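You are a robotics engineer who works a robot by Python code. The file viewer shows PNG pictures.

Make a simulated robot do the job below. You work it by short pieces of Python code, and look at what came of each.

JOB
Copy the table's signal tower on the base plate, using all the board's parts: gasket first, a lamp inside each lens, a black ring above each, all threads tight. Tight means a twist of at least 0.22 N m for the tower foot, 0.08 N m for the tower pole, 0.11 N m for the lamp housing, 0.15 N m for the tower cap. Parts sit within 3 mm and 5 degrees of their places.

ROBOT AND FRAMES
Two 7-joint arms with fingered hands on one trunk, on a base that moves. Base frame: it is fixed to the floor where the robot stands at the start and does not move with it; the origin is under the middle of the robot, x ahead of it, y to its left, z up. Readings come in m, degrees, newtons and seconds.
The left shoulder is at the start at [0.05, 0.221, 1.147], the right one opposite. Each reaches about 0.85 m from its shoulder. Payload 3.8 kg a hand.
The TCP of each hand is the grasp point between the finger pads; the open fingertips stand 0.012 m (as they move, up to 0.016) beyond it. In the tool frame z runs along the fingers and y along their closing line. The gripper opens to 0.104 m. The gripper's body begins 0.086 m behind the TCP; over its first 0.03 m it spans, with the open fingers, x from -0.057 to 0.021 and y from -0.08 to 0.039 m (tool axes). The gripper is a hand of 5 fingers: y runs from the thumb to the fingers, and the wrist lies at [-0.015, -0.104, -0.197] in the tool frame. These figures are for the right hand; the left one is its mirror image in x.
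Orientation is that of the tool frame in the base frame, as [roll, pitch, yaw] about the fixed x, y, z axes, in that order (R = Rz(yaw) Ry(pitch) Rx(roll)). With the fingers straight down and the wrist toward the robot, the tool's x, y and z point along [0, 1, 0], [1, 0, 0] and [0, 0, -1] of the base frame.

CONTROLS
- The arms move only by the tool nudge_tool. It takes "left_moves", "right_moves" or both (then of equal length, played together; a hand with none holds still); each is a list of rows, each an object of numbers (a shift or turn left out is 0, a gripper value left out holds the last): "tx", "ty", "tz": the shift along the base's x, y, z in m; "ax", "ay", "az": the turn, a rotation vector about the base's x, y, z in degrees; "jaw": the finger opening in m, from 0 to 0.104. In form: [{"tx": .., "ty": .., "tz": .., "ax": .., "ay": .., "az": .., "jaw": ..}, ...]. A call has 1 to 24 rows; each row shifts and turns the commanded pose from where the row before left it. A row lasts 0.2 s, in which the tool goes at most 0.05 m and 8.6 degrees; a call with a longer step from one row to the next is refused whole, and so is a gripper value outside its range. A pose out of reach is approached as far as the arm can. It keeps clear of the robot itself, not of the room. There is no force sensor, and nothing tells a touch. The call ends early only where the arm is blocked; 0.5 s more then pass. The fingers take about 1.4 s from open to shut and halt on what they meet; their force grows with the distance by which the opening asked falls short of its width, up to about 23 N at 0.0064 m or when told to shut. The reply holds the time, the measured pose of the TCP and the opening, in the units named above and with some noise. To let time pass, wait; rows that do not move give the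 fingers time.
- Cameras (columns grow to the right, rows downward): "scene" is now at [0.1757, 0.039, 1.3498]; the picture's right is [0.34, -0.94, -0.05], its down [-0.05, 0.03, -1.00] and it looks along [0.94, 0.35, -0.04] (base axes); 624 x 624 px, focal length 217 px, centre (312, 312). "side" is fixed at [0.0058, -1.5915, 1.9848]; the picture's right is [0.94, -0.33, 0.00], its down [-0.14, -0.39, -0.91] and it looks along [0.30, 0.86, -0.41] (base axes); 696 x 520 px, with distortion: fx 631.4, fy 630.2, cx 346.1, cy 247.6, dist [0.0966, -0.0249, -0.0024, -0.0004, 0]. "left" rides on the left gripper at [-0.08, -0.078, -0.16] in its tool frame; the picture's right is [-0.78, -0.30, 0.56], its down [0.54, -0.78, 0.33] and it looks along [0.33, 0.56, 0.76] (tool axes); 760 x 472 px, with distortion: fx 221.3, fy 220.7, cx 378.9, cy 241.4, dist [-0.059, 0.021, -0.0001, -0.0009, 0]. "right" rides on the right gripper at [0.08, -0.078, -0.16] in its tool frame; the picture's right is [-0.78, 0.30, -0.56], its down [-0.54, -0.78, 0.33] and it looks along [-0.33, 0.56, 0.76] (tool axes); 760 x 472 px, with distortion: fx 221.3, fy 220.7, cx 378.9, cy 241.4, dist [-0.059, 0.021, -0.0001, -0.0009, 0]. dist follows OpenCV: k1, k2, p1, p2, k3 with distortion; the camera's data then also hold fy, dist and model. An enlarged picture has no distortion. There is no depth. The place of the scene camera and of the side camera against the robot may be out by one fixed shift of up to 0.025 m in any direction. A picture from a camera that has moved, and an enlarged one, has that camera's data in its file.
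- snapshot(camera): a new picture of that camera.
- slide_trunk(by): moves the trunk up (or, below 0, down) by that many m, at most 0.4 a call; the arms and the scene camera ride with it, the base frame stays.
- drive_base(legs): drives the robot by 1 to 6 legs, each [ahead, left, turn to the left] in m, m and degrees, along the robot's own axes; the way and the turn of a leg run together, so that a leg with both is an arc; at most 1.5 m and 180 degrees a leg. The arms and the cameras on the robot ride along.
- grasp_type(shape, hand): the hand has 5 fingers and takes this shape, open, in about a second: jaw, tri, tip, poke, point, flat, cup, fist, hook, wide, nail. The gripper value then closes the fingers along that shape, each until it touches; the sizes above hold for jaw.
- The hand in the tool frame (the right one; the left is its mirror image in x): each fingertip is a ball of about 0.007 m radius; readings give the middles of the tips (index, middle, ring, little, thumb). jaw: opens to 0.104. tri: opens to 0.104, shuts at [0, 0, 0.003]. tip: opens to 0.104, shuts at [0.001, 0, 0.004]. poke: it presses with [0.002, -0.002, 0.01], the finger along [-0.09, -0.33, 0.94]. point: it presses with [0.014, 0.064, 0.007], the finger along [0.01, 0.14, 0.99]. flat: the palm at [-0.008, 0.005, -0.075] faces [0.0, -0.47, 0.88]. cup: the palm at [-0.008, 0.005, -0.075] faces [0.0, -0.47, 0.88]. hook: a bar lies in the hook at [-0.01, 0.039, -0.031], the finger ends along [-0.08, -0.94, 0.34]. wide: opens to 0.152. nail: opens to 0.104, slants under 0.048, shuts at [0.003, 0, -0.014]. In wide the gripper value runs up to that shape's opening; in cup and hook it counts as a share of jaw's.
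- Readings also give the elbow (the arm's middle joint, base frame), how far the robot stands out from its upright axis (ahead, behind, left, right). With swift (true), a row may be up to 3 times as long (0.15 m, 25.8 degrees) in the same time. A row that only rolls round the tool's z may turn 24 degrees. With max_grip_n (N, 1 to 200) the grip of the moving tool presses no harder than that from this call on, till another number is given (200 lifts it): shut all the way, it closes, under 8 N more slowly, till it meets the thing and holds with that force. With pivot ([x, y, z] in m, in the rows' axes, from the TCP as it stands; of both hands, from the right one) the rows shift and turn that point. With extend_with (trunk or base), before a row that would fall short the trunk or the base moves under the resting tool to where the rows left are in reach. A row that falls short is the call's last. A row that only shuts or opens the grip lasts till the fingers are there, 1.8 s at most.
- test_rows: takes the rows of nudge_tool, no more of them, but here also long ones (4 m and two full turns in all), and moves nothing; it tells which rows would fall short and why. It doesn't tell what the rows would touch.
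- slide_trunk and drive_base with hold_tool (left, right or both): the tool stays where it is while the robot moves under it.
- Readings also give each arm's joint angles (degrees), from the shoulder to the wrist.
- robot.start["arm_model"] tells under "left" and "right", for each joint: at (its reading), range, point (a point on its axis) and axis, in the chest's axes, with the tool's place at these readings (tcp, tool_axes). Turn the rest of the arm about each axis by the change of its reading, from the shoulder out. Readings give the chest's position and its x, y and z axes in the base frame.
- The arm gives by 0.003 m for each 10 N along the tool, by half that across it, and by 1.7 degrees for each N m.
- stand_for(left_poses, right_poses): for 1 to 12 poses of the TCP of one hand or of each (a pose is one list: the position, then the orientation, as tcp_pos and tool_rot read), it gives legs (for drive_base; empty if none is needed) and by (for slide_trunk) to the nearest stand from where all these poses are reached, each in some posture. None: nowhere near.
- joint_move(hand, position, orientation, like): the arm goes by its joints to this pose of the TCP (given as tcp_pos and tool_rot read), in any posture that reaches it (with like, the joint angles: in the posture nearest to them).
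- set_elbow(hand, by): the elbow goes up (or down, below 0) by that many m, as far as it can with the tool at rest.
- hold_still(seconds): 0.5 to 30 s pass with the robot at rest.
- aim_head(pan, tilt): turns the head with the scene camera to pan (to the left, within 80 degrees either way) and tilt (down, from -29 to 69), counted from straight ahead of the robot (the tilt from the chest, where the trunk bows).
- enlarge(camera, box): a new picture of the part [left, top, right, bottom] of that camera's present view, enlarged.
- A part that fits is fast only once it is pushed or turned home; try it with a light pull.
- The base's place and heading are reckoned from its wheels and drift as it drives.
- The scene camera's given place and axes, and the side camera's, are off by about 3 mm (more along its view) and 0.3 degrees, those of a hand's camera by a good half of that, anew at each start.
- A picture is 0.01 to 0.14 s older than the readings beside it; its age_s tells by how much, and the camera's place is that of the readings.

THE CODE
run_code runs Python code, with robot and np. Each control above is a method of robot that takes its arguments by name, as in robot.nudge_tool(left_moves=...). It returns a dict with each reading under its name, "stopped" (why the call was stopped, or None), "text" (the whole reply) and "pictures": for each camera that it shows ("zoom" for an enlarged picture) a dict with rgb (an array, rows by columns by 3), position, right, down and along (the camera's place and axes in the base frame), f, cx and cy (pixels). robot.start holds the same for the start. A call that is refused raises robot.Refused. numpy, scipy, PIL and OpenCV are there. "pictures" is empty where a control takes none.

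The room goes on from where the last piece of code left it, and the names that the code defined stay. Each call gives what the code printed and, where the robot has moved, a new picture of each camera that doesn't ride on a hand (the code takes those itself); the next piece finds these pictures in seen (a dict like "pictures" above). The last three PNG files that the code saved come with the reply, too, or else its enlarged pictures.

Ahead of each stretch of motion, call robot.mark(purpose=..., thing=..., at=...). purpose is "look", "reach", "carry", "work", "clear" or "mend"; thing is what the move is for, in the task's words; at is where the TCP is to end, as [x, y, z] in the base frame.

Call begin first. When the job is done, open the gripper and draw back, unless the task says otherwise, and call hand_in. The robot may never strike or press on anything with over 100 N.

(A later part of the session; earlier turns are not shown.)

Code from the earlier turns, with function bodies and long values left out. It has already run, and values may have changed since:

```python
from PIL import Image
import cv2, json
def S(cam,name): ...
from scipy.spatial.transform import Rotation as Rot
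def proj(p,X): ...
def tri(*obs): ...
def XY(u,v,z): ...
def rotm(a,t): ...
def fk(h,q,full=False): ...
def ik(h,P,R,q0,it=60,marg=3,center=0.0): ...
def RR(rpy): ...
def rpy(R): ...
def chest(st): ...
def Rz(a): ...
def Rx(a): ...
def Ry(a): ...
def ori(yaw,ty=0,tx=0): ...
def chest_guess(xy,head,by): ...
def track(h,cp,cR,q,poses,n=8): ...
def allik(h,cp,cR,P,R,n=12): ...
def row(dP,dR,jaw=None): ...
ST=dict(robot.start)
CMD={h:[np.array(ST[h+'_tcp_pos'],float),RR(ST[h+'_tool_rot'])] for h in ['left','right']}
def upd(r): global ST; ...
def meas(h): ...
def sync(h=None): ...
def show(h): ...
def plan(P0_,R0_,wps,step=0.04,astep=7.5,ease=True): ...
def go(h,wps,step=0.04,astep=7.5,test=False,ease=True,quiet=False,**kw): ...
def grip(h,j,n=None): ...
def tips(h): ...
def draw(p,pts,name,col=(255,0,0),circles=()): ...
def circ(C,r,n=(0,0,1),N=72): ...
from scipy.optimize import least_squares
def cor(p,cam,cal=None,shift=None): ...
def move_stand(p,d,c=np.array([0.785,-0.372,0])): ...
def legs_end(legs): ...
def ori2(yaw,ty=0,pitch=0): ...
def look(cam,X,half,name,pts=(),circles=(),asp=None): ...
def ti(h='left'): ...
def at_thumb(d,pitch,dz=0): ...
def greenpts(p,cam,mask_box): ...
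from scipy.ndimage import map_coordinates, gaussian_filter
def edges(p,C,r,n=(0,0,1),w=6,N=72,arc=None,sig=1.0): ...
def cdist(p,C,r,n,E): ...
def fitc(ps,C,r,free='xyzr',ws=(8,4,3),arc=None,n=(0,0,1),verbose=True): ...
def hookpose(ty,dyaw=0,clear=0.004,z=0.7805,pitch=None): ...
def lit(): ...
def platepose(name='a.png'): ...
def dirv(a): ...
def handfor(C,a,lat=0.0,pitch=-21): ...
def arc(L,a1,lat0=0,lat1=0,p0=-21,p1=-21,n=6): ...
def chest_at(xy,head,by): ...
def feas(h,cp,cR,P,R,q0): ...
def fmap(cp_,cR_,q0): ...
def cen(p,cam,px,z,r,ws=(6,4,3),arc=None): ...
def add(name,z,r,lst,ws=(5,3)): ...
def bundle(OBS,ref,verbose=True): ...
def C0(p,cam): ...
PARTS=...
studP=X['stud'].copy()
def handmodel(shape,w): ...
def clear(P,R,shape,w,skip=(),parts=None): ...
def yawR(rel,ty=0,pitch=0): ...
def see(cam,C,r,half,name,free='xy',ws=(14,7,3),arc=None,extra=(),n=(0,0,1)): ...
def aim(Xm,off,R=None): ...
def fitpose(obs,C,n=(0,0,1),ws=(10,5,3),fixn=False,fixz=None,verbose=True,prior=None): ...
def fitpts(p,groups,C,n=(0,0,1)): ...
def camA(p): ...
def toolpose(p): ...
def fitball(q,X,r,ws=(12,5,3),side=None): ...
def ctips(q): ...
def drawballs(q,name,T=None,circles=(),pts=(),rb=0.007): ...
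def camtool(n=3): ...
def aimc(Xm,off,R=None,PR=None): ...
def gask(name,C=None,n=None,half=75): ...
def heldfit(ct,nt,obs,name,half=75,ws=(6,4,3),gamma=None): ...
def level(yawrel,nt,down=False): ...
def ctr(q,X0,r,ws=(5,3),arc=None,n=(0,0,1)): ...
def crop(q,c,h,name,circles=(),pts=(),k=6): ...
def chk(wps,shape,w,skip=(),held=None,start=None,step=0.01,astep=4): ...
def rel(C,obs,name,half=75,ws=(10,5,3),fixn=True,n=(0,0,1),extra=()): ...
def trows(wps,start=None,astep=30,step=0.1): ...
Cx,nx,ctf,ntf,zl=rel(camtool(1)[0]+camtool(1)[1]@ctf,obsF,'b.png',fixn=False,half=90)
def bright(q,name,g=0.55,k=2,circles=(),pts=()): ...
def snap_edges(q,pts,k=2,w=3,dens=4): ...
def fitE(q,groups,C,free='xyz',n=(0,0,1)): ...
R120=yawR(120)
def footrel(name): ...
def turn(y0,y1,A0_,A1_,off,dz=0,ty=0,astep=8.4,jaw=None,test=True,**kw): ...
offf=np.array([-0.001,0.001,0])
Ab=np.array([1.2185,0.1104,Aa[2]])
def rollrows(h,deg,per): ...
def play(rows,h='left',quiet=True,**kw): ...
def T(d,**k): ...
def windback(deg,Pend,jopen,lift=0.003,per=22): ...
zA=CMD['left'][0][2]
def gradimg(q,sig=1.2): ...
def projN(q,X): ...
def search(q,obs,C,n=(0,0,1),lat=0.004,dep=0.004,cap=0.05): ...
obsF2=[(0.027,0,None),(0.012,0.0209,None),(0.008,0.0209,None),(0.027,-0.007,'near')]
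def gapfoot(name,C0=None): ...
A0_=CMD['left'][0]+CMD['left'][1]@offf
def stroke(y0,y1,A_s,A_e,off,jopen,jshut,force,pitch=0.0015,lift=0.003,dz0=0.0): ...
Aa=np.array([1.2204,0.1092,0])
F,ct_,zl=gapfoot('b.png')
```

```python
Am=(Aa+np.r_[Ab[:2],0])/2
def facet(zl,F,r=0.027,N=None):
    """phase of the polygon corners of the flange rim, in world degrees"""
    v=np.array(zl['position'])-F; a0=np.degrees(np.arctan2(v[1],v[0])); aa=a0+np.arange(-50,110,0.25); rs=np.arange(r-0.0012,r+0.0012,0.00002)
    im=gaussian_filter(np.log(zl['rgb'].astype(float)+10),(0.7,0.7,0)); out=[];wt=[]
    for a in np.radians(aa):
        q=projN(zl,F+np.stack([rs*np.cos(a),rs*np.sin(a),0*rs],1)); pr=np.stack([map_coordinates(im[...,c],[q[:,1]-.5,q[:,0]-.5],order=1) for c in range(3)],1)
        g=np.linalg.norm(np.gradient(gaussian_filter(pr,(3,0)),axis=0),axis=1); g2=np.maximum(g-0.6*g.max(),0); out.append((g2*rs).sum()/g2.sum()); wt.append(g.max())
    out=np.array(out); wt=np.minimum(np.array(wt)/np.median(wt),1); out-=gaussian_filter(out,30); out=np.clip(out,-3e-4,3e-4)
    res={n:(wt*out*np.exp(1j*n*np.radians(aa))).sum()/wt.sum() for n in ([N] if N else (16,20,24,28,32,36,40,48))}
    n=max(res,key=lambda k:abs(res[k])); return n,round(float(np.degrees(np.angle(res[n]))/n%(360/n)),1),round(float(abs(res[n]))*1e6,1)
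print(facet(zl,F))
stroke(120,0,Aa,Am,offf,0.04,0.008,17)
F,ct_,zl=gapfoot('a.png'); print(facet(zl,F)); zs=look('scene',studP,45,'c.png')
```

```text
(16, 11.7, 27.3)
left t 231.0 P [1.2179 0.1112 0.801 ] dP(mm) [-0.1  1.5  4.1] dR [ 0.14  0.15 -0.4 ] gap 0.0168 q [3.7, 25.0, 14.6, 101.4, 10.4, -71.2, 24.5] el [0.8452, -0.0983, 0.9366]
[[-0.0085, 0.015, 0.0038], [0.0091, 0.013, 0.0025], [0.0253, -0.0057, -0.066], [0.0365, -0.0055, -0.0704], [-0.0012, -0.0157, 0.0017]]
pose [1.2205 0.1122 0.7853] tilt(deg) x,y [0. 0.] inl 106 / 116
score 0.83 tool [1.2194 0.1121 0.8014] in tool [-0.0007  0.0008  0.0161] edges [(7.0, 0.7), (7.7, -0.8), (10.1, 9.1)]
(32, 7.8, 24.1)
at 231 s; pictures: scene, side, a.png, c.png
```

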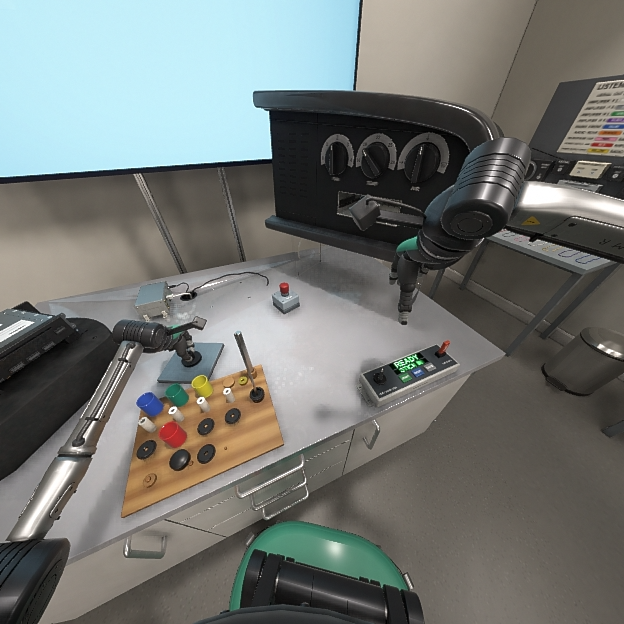

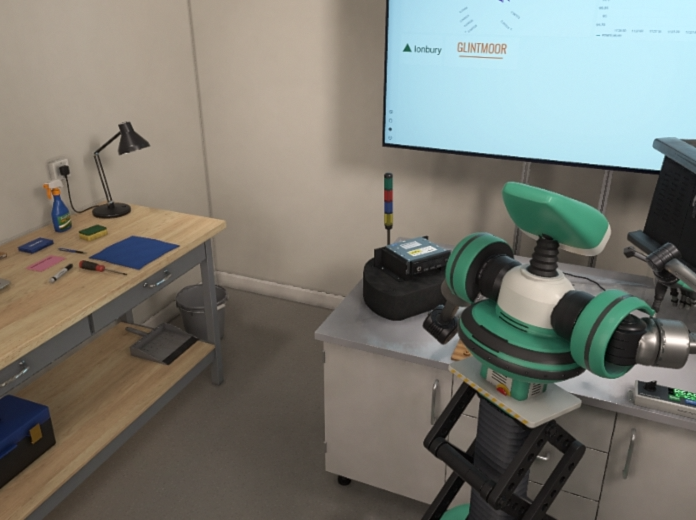

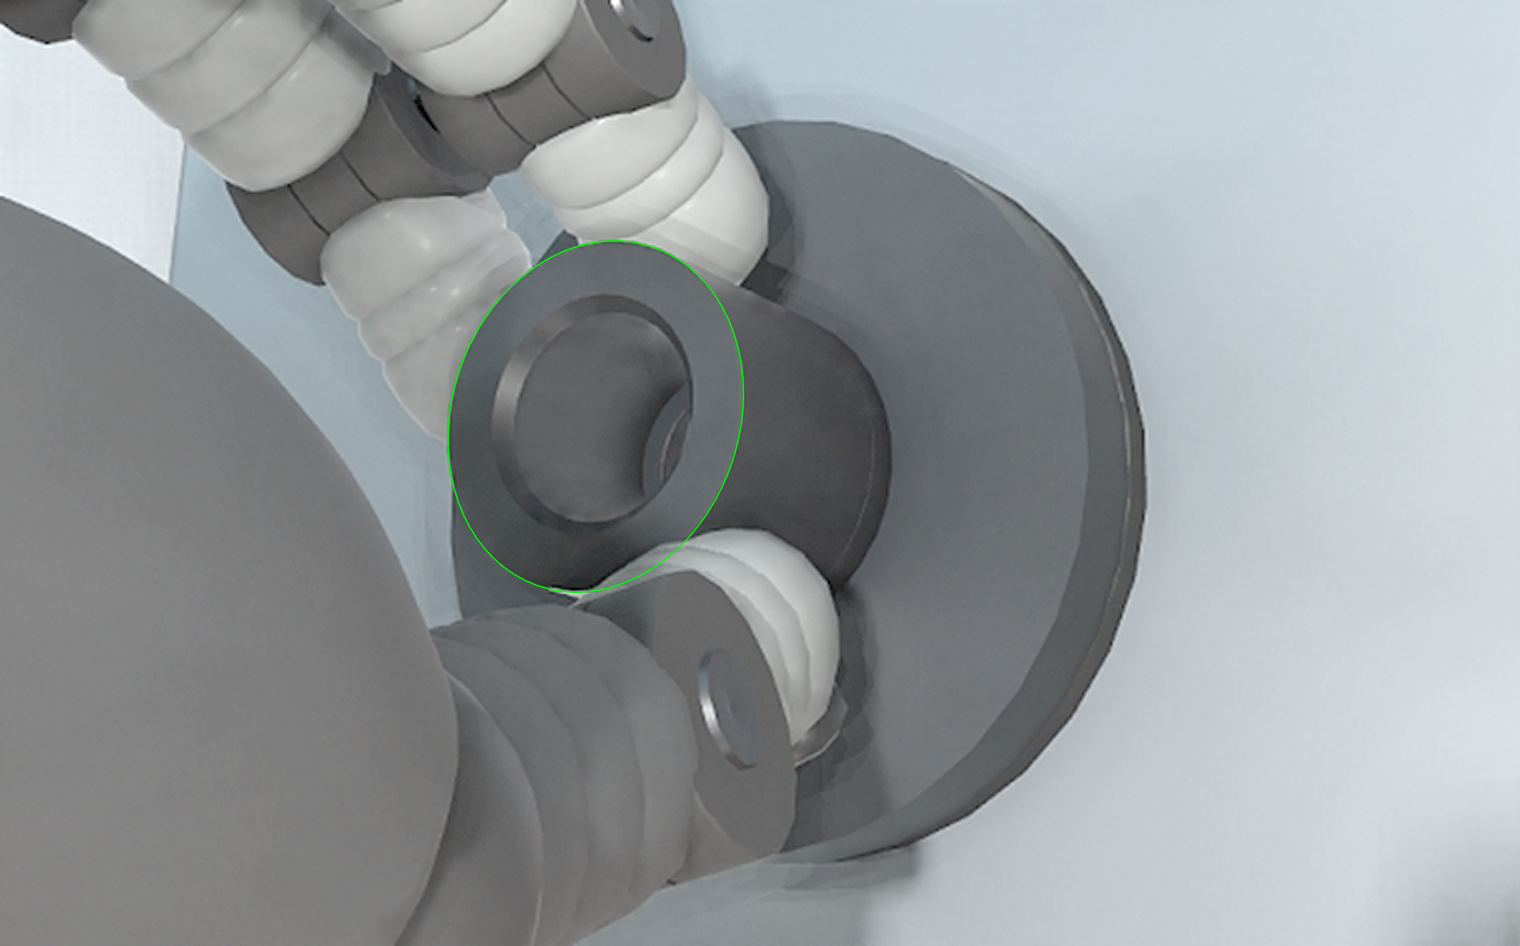

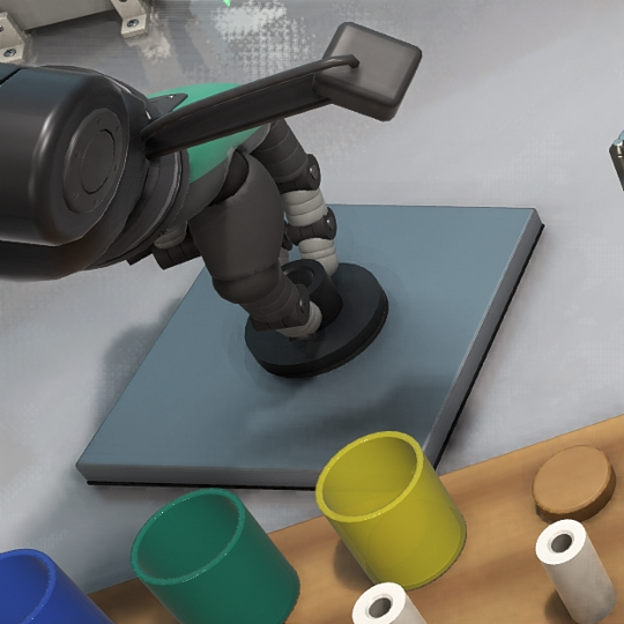

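```python
zl0=zl; F0=F; print(facet(zl,F,N=32))
A0_=CMD['left'][0]+CMD['left'][1]@offf
turn(0,-17,A0_,A0_,offf,astep=6)
print(ST['left_fingertips'])
F,ct_,zl=gapfoot('a.png'); print(facet(zl,F,N=32)); zs=look('scene',studP,45,'c.png')
```

```text
(32, 7.8, 24.1)
left t 232.1 P [1.22   0.1122 0.801 ] dP(mm) [1.9 2.1 4.1] dR [0.07 0.27 0.  ] gap 0.0169 q [1.5, 30.9, 15.6, 99.4, 26.7, -65.9, 7.7] el [0.8268, -0.0708, 0.9552]
[[-0.0085, 0.015, 0.0038], [0.011, 0.0132, 0.003], [0.0253, -0.0057, -0.066], [0.0365, -0.0055, -0.0704], [-0.0019, -0.0165, 0.0023]]
pose [1.2209 0.1117 0.7841] tilt(deg) x,y [0. 0.] inl 103 / 113
score 0.85 tool [1.2201 0.1123 0.8002] in tool [-0.0009  0.0005  0.016 ] edges [(9.8, 8.0)]
(32, 6.9, 19.9)
at 232 s; pictures: scene, side, a.png, c.png
```

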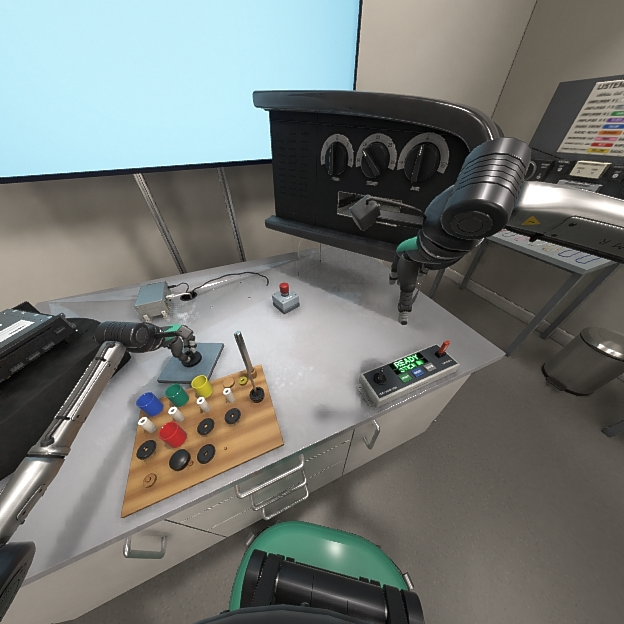

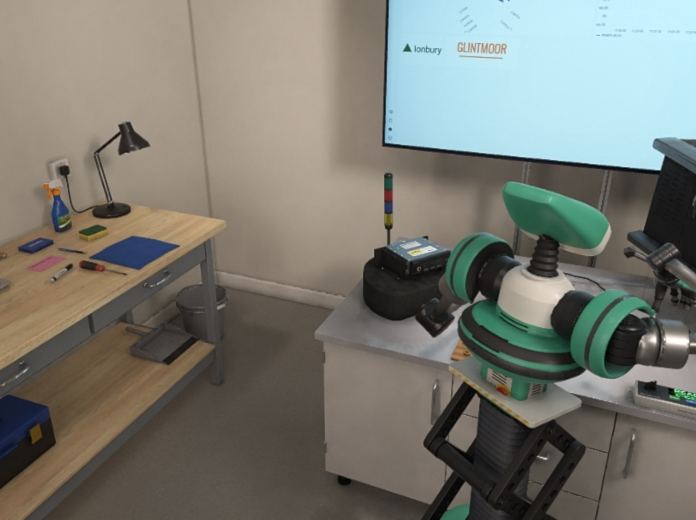

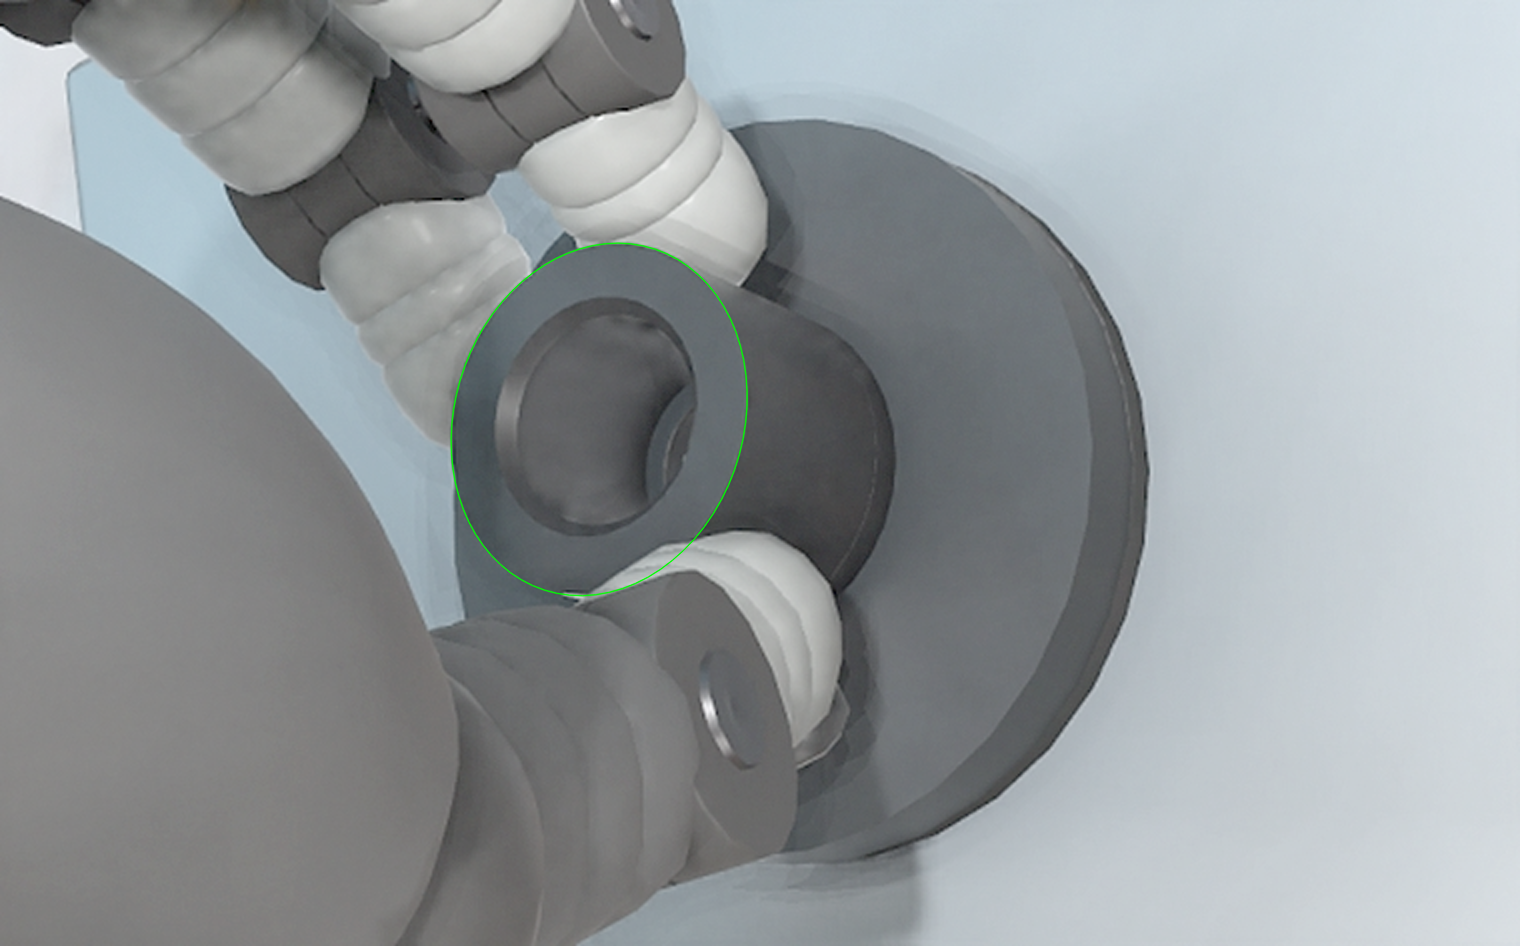

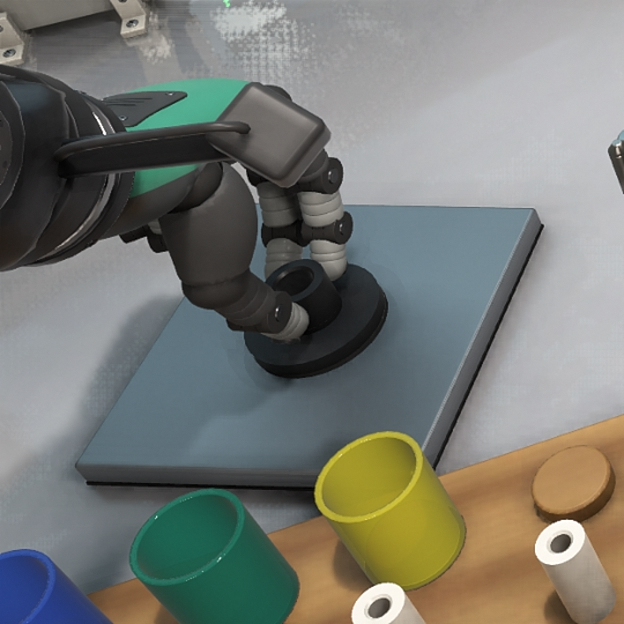

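```python
grip('left',0.005,23)
turn(-17,-40,A0_,A0_,offf,astep=5)
print(ST['left_fingertips'])
F,ct_,zl=gapfoot('a.png'); print(facet(zl,F,N=32))
def frames(n=4): return np.mean([robot.snapshot(camera='left')['pictures']['left']['rgb'].astype(float) for i in range(n)],0)
pA=robot.snapshot(camera='left')['pictures']['left']; imA=frames(); rA=(ST['left_tool_rot'],ST['left_joint angles']); cA=camtool(1); zA_=zl
robot.mark(purpose='clear',thing='tower foot',at=[1.2195,0.110,0.84])
grip('left',0.045)
pB=robot.snapshot(camera='left')['pictures']['left']; imB=frames(); rB=(ST['left_tool_rot'],ST['left_joint angles']); cB=camtool(1)
print(rA,rB, np.degrees(Rot.from_matrix(cB[1]@cA[1].T).as_rotvec()), cB[0]-cA[0])
F2,ct2_,zB_=gapfoot('b.png'); print(facet(zB_,F2,N=32))
Image.fromarray(imB.astype(np.uint8)).save('c.png')
```

```text
left t 232.8 P [1.22   0.1121 0.8013] dP(mm) [1.9 2.  4.4] dR [-0.1   0.17 -0.4 ] gap 0.0145 q [1.4, 31.0, 15.6, 99.3, 27.0, -65.8, 7.3] el [0.8285, -0.0717, 0.9558]
tips [[-0.0085, 0.015, 0.0038], [0.011, 0.0132, 0.003], [0.0253, -0.0057, -0.066], [0.0365, -0.0055, -0.0704], [-0.0015, -0.0153, 0.0022]]
left t 234.2 P [1.2189 0.1135 0.8021] dP(mm) [0.6 2.8 5.2] dR [ 0.2   0.03 -0.  ] gap 0.0139 q [1.8, 38.4, 15.0, 92.7, 49.9, -62.9, -19.5] el [0.8221, -0.0443, 0.9762]
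[[-0.0076, 0.0152, 0.0046], [0.0097, 0.0124, 0.0028], [0.0253, -0.0057, -0.066], [0.0365, -0.0055, -0.0704], [0.0, -0.0153, 0.0023]]
pose [1.2199 0.1105 0.7848] tilt(deg) x,y [0. 0.] inl 108 / 115
score 0.85 tool [1.2188 0.112  0.8012] in tool [-0.0016  0.001   0.0164] edges [(9.4, 9.6)]
(32, 2.0, 18.3)
left t 235.9 P [1.2185 0.1145 0.8005] dP(mm) [0.2 3.8 3.6] dR [ 0.07  0.21 -0.4 ] gap 0.0452 q [1.9, 38.6, 14.9, 92.5, 50.2, -63.2, -19.9] el [0.824, -0.041, 0.9741]
tips [[-0.0084, 0.0307, 0.0038], [0.0087, 0.0292, 0.0037], [0.0253, -0.0071, -0.0551], [0.0366, -0.0084, -0.0624], [0.0003, -0.0301, 0.0021]]
([-180.0, -0.2, 97.7], [1.8, 38.4, 15.0, 92.7, 49.9, -62.9, -19.5]) ([-179.8, -0.1, 97.3], [1.9, 38.6, 14.9, 92.5, 50.2, -63.2, -19.9]) [-0.0611  0.0733 -0.3367] [-0.0011  0.0005  0.0008]
pose [1.2193 0.1104 0.7853] tilt(deg) x,y [0. 0.] inl 123 / 126
score 0.87 tool [1.2177 0.1126 0.802 ] in tool [-0.0023  0.0014  0.0168] edges [(9.4, 9.7)]
(32, 2.3, 16.8)
at 236 s; pictures: scene, side, a.png, b.png, c.png
```

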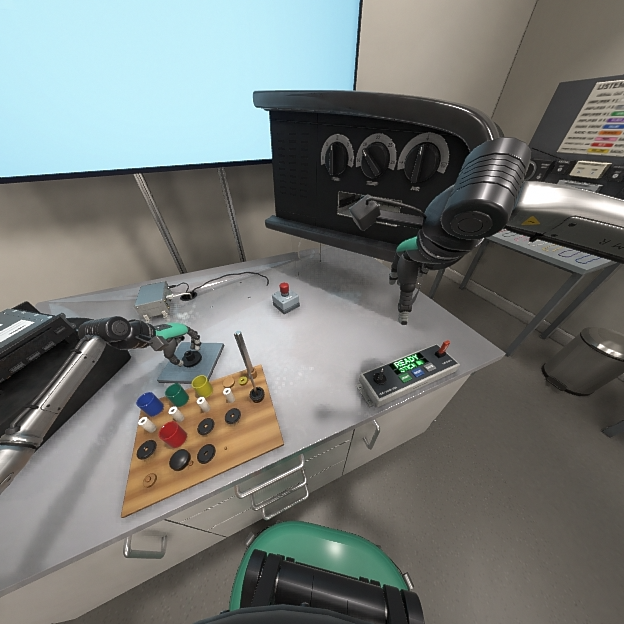

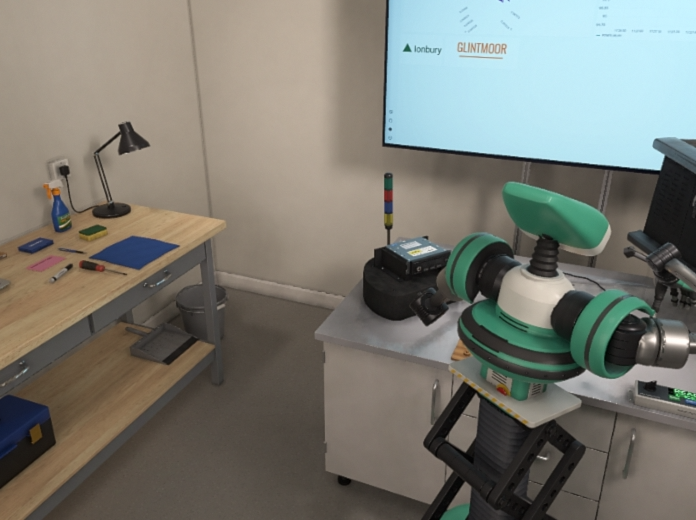

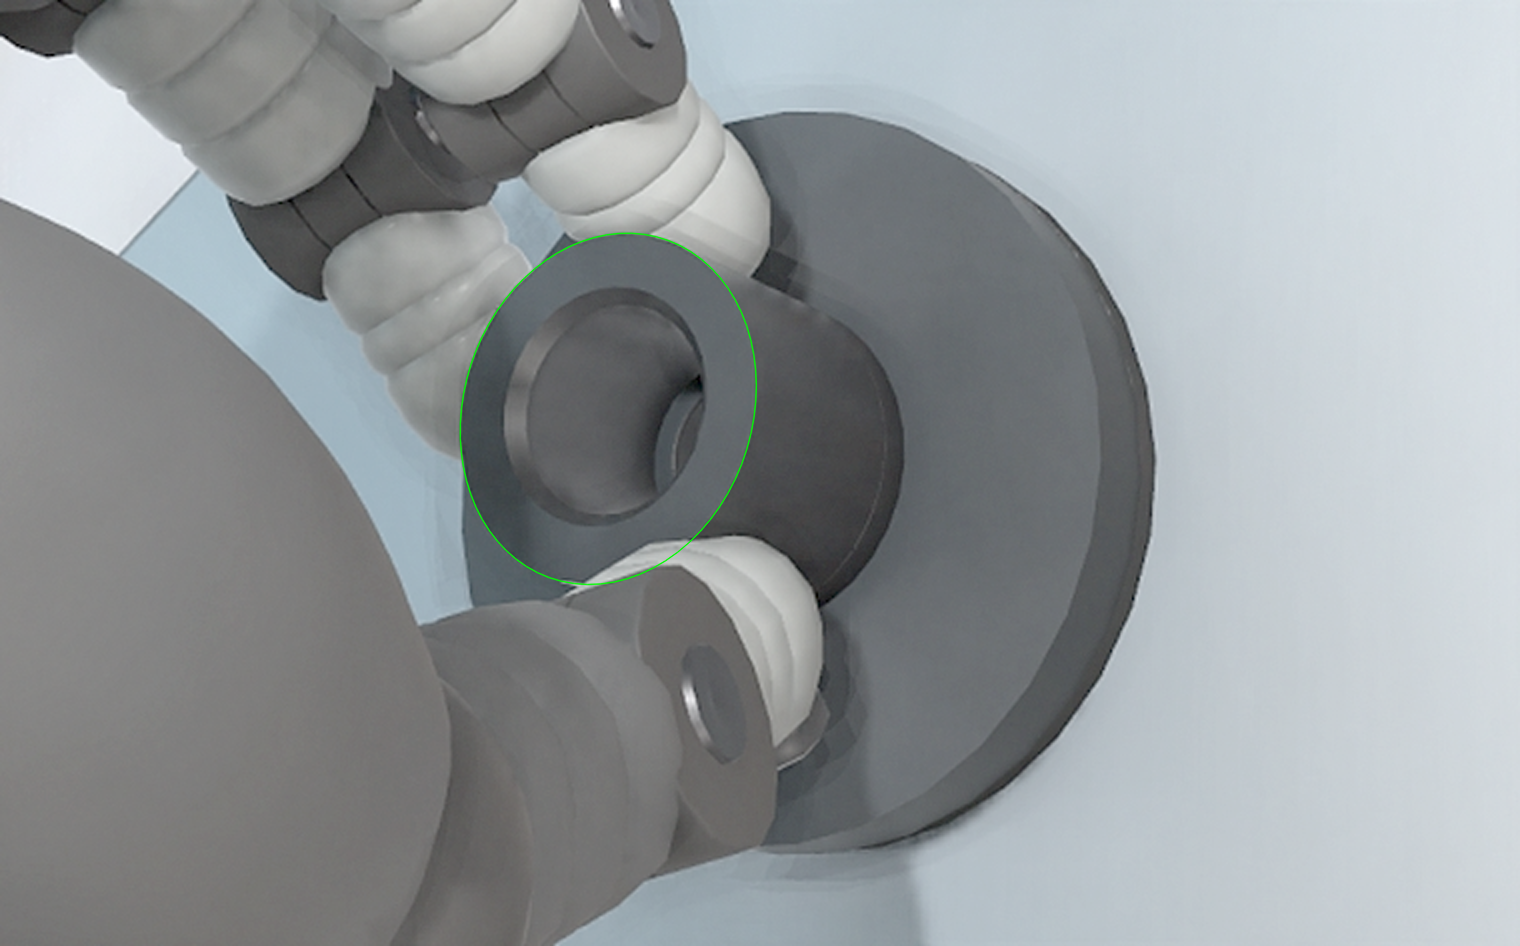

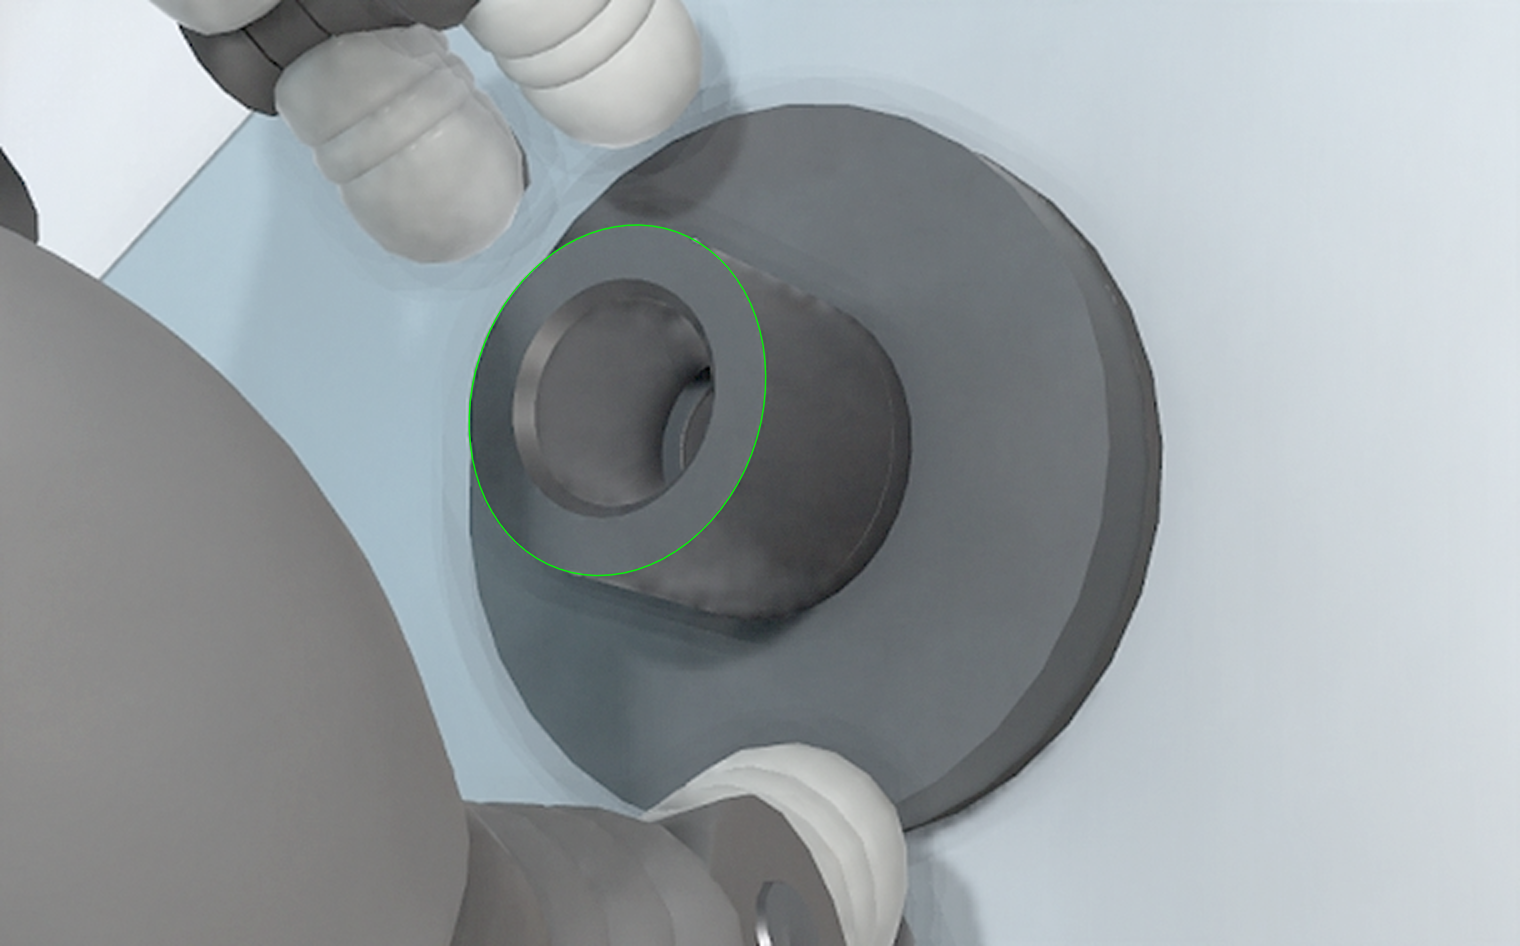

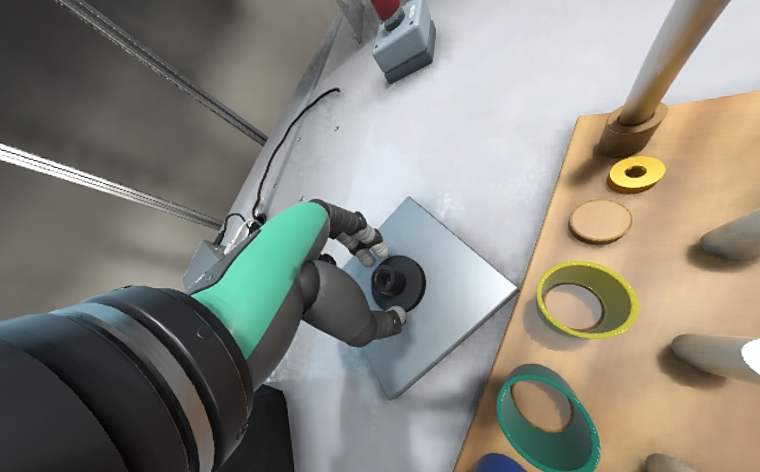

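```python
Kl=np.array([[221.3,0,378.9],[0,220.7,241.4],[0,0,1]]); Dl=np.array([-0.059,0.021,-0.0001,-0.0009,0])
def campose_change(imA,imB,pA,verbose=True,maskfun=None):
    """rotation of the hand camera between two pictures (base axes, degrees), from features on the table and farther"""
    g1=cv2.cvtColor(imA.astype(np.uint8),cv2.COLOR_RGB2GRAY); g2=cv2.cvtColor(imB.astype(np.uint8),cv2.COLOR_RGB2GRAY)
    m=np.full(g1.shape,255,np.uint8); cv2.fillPoly(m,[np.array([(0,300),(170,270),(290,185),(350,185),(400,230),(440,300),(420,350),(300,390),(250,472),(0,472)])],0)
    p1=cv2.goodFeaturesToTrack(g1,300,0.01,6,mask=m); p2,st,er=cv2.calcOpticalFlowPyrLK(g1,g2,p1,None,winSize=(15,15),maxLevel=2,criteria=(3,50,0.001))
    k=st[:,0]>0; u1=cv2.undistortPoints(p1[k],Kl,Dl)[:,0]; u2=cv2.undistortPoints(p2[k],Kl,Dl)[:,0]
    A=np.array([pA['right'],pA['down'],pA['along']]).T; C=np.array(pA['position'])
    d1=np.c_[u1,np.ones(len(u1))]@A.T; d1/=np.linalg.norm(d1,axis=1)[:,None]; d2=np.c_[u2,np.ones(len(u2))]@A.T; d2/=np.linalg.norm(d2,axis=1)[:,None]
    t=np.where(d1[:,2]<-0.25,(0.775-C[2])/np.minimum(d1[:,2],-1e-3),0.9); X=d1*t[:,None]
    def fr(x):
        v=Rot.from_rotvec(-x[:3]).apply(X-x[3:]); v/=np.linalg.norm(v,axis=1)[:,None]; return (v-d2).ravel()*221
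    s=least_squares(fr,np.zeros(6),x_scale=[1e-3]*3+[3e-4]*3,loss='cauchy',f_scale=0.05)
    sd=np.sqrt(np.diag(np.linalg.inv(s.jac.T@s.jac)))*np.median(np.abs(s.fun))*1.5
    if verbose: print('n',len(X),'rot(deg)',np.degrees(s.x[:3]).round(3),'+-',np.degrees(sd[:3]).round(3),'shift mm',(s.x[3:]*1000).round(2),'med res',np.median(np.abs(s.fun)).round(3))
    return np.degrees(s.x[:3])
w=campose_change(imA,imB,pA); print('twist N m',-w[2]/1.7)
```

```text
n 300 rot(deg) [-0.062  0.107 -0.617] +- [0.024 0.021 0.009] shift mm [-1.1   1.59  0.33] med res 0.108
twist N m 0.3626645912301344
at 236 s; pictures: none, as the robot has not moved
```

```python
CMD['left'][0]=(meas('left')[0]+camtool(1)[0])/2; print(CMD['left'][0])
axisP=np.array([1.2193,0.1110])
PARTS.pop('foot'); PARTS['foot']=(axisP,0.027,0.7755,0.7855); PARTS['boss']=(axisP,0.012,0.7755,0.8065)
poleT=np.r_[PARTS['pole'][0],0.945]; Rp=yawR(-90)
P0=CMD['left'][0].copy()
wp=[(P0+[0,0,0.04],yawR(-42),0.04),(XY(0.865,-0.86,0.955),yawR(-75),0.035),(XY(0.81,-0.95,0.978),Rp,0.035),(poleT+[0,0,0.025],Rp,0.035)]
print(chk(wp,'tri',0.04,skip=('boss','foot'))); print(clear(poleT-[0,0,0.012],Rp,'tri',0.03,skip=('pole',)))
robot.mark(purpose='reach',thing='tower pole',at=[float(poleT[0]),float(poleT[1]),0.935])
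go('left',wp)
zl=cor(look('left',poleT-[0,0,0.01],45,None),'left'); bright(zl,'a.png',g=0.8,circles=[(poleT,0.007),(poleT-[0,0,0.03],0.007)])
zs=look('scene',poleT,35,'b.png',pts=[poleT]); S('left','c.png');
```

```text
[1.2181 0.1135 0.8013]
[(18.3, 'pole', 0, 0.91), (28.3, 'board', 0, 0.0), (56.0, 'rod', 4, 0.97), (66.8, 'green', 16, 0.0), (83.0, 'yellow', 16, 0.0)]
[(46.9, 'rod', 26), (120.5, 'L4', 14), (125.4, 'holder', 14)]
left t 238.7 P [ 1.2553 -0.0864  0.9697] dP(mm) [ 0.7 -0.6 -0.3] dR [ 0.14  0.15 -0.5 ] gap 0.0343 q [24.7, 46.1, -4.1, 110.9, 75.3, -89.3, -31.5] el [0.897, 0.001, 1.0197]
at 239 s; pictures: scene, side, a.png, b.png, c.png
```

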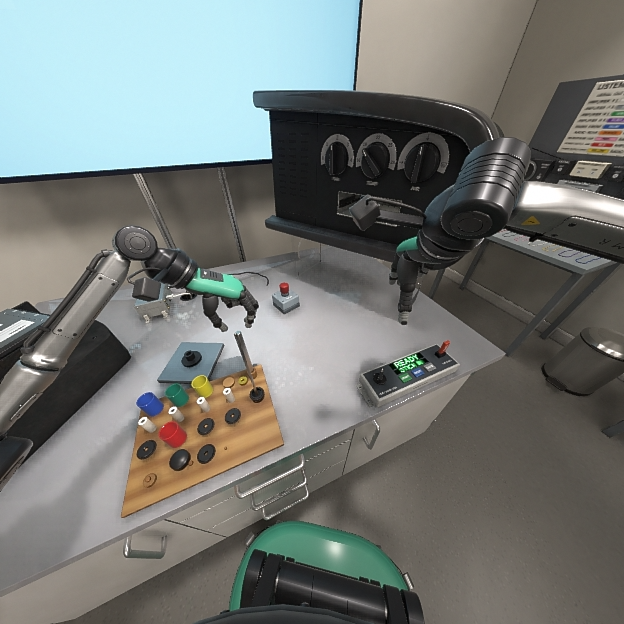

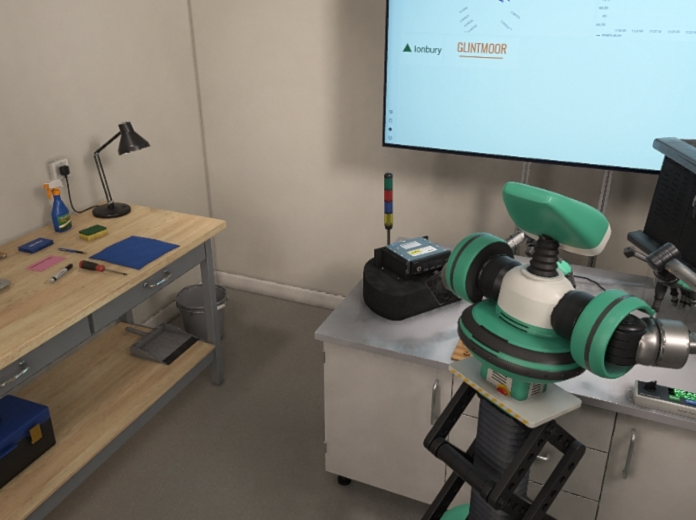

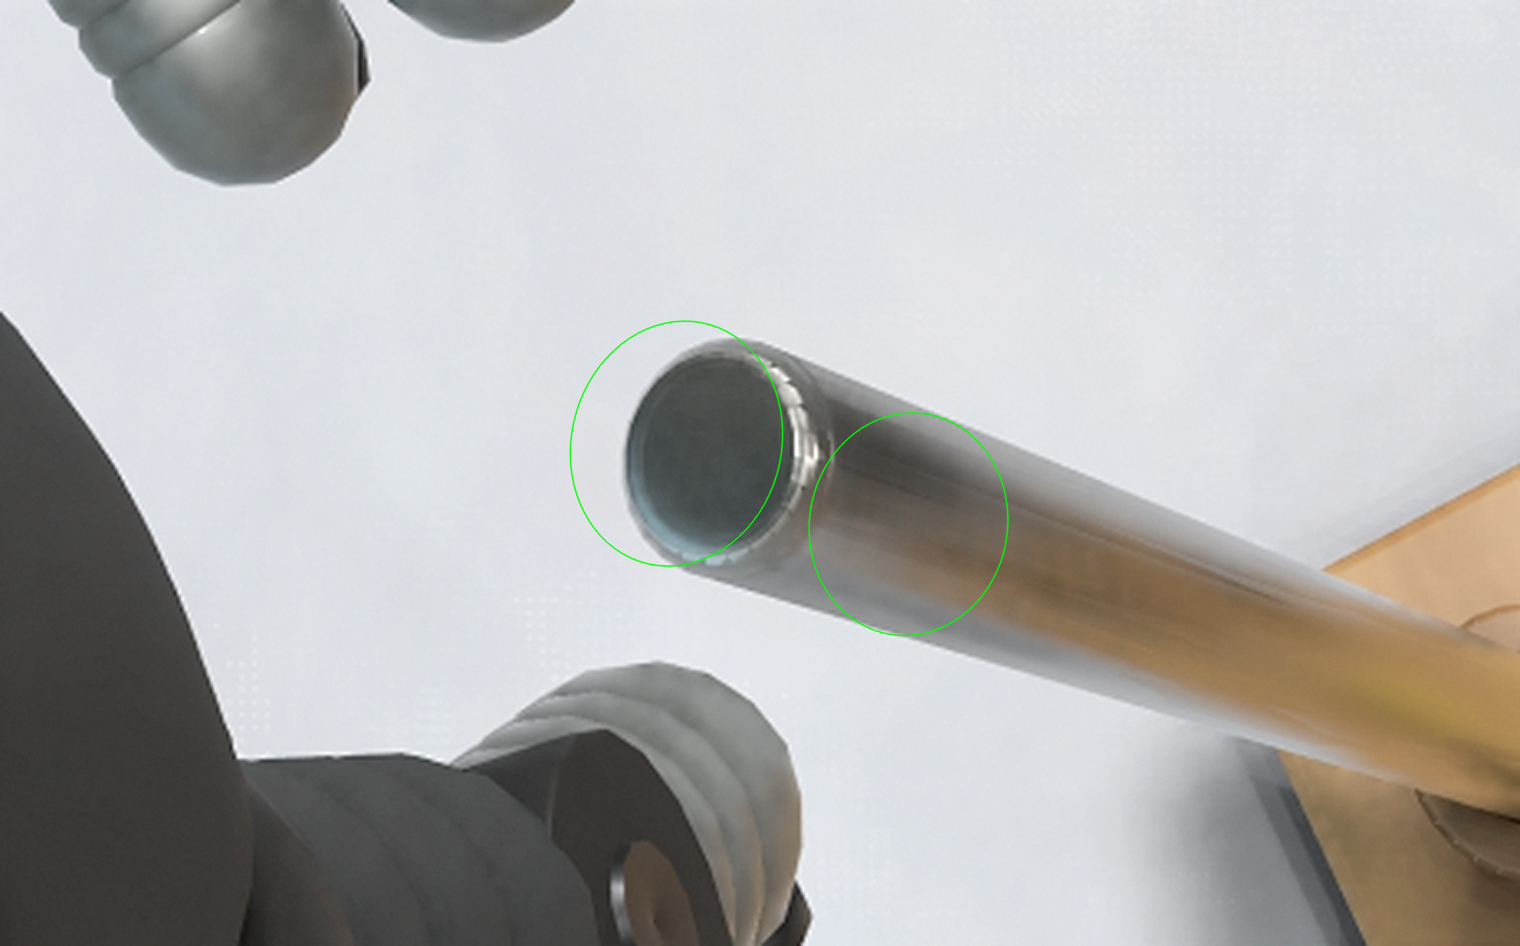

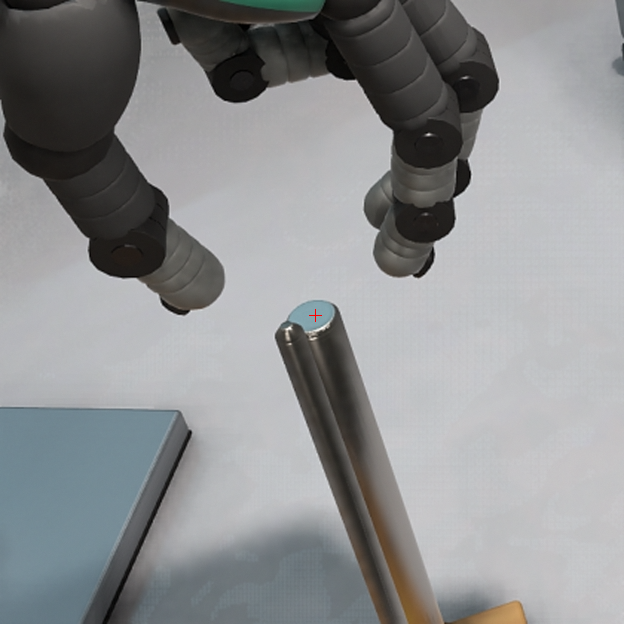

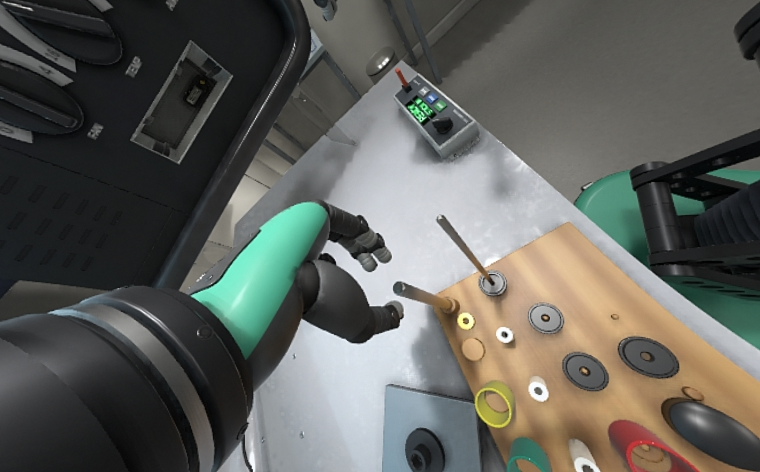

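```python
qs=cor(zs,'scene'); Tc=ctips(zl)
print('pred in scene',proj(qs,Tc[[0,1,4]]))
vis=np.array([(403,249),(391,203),(195,279)]); dpx=(vis-proj(qs,Tc[[0,1,4]])).mean(0); print(dpx)
Tp,e=tri((zl,(711/2,455/2)),(qs,np.array([312,316])-dpx)); print(Tp,e)
Tp2,s=search(zl,[(0.006,0,None),(0.007,-0.001,None)],Tp,dep=0.008); print(Tp2,s)
drawballs(qs,'b.png',T=Tc[[0,1,4]],circles=[(Tp,0.006)])
bright(zl,'a.png',g=0.8,circles=[(Tp,0.006),(Tp-[0,0,0.001],0.007),(Tp-[0,0,0.03],0.007),(Tp-[0,0,0.1],0.007)])
print(camtool(1)[0])
```

```text
pred in scene [[399.0122 256.8771]
 [389.1945 214.7663]
 [185.9619 291.1738]]
[  4.9438 -10.6058]
[ 1.2516 -0.0859  0.9446] [0.0006, 0.0006]
[ 1.2516 -0.0861  0.9449] 0.9148149079710142
[ 1.2538 -0.0868  0.9692]
at 239 s; pictures: b.png, a.png
```

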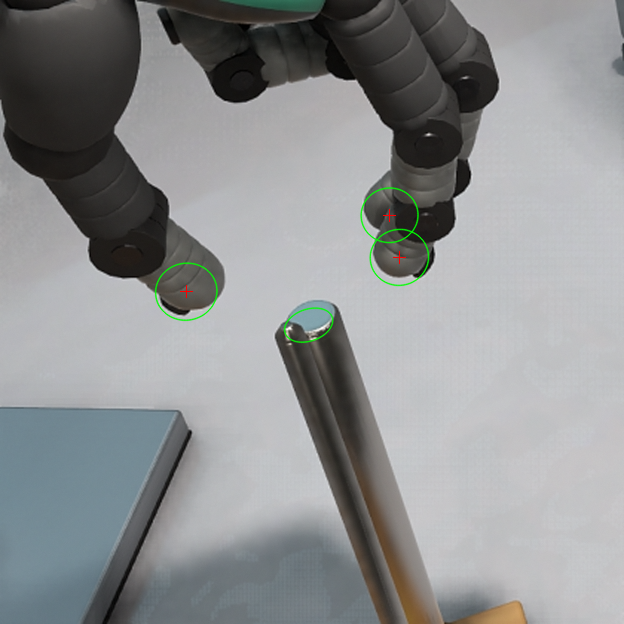

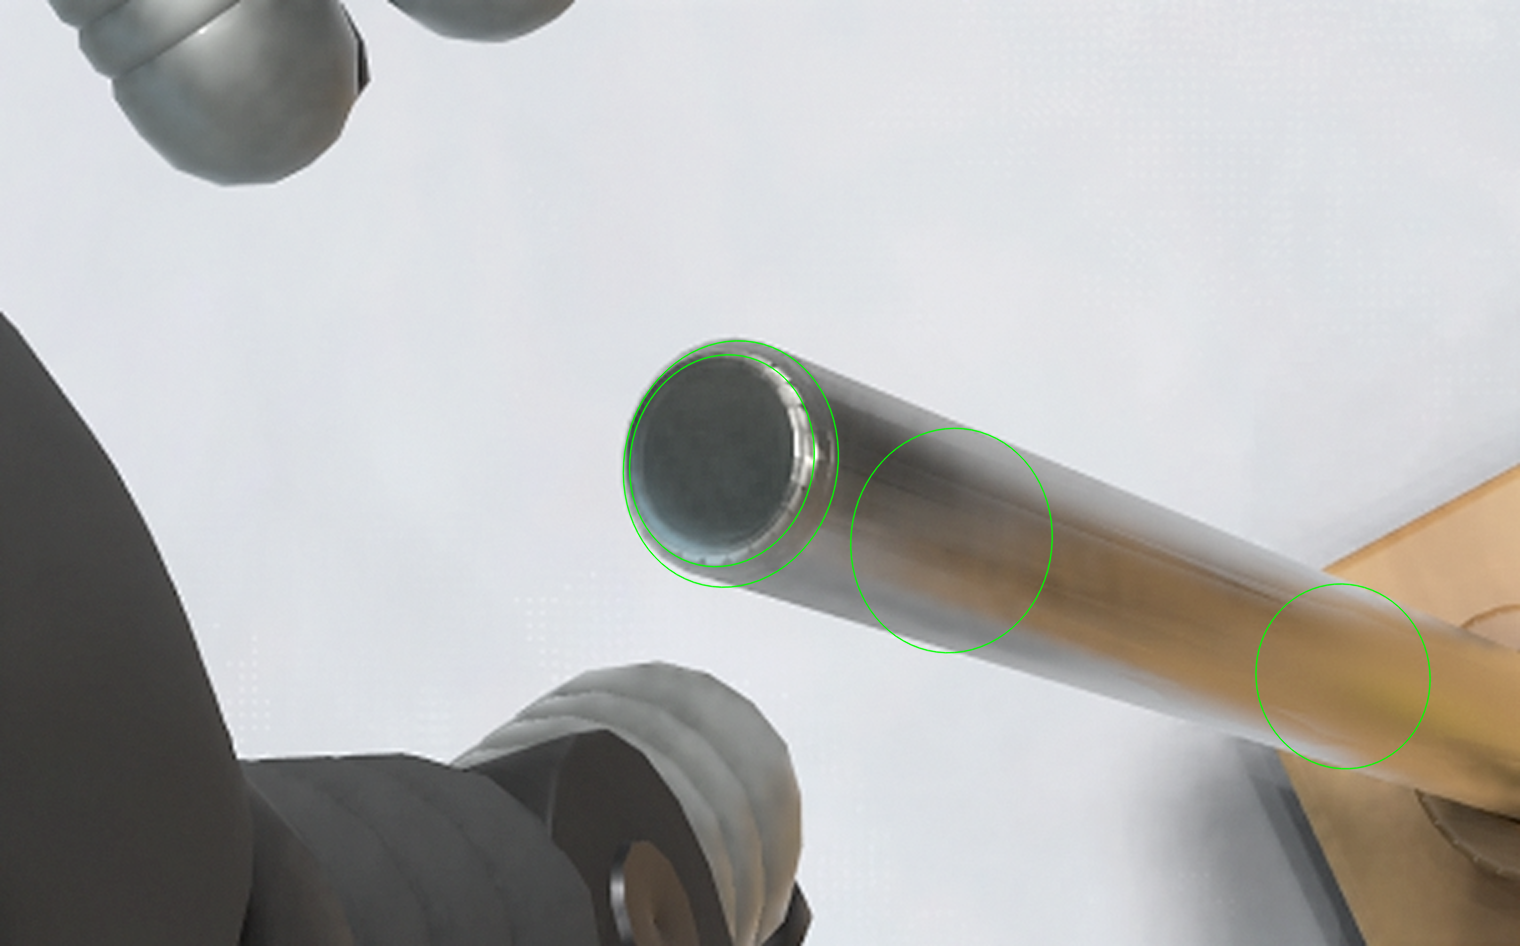

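```python
Tp=(Tp+Tp2)/2
Pg=aimc(Tp-[0,0,0.018],np.array([0,0.002,0.0035]),Rp); print(Pg)
go('left',[(Pg+[0,0,0.03],Rp,0.024),(Pg,Rp,0.024)],step=0.012)
obsP=[(0.006,0,None),(0.007,-0.001,None)]
def polerel(name,ct):
    P_,R_=camtool(1); zl=cor(look('left',P_+R_@ct-[0,0,0.015],50,None),'left'); P_,R_=toolpose(zl)
    C,s=search(zl,obsP,P_+R_@ct,dep=0.003); ct=R_.T@(C-P_); print('top',C,'in tool',ct,round(s,2),ST['left_fingertips'][:2],ST['left_fingertips'][4])
    if name: drawballs(zl,name,T=ctips(zl)[[0,1,4]],circles=[(C,0.006),(C-[0,0,0.018],0.007),(C-[0,0,0.08],0.007)])
    return C,ct,zl
C,ctp,zl=polerel('a.png',np.array([0,0.002,-0.0145]))
```

```text
[ 1.251  -0.0836  0.931 ]
left t 240.1 P [ 1.2509 -0.0839  0.9296] dP(mm) [-0.1 -0.3 -1.4] dR [ 0.07  0.07 -0.3 ] gap 0.0219 q [18.9, 45.7, -3.6, 110.1, 73.6, -84.9, -35.2] el [0.8776, -0.0081, 1.0091]
top [ 1.2515 -0.0875  0.9455] in tool [-0.0008  0.0021 -0.016 ] 0.84 [[-0.0086, 0.0182, 0.0044], [0.0087, 0.0188, 0.0039]] [0.0001, -0.0196, 0.0042]
at 240 s; pictures: scene, side, a.png
```

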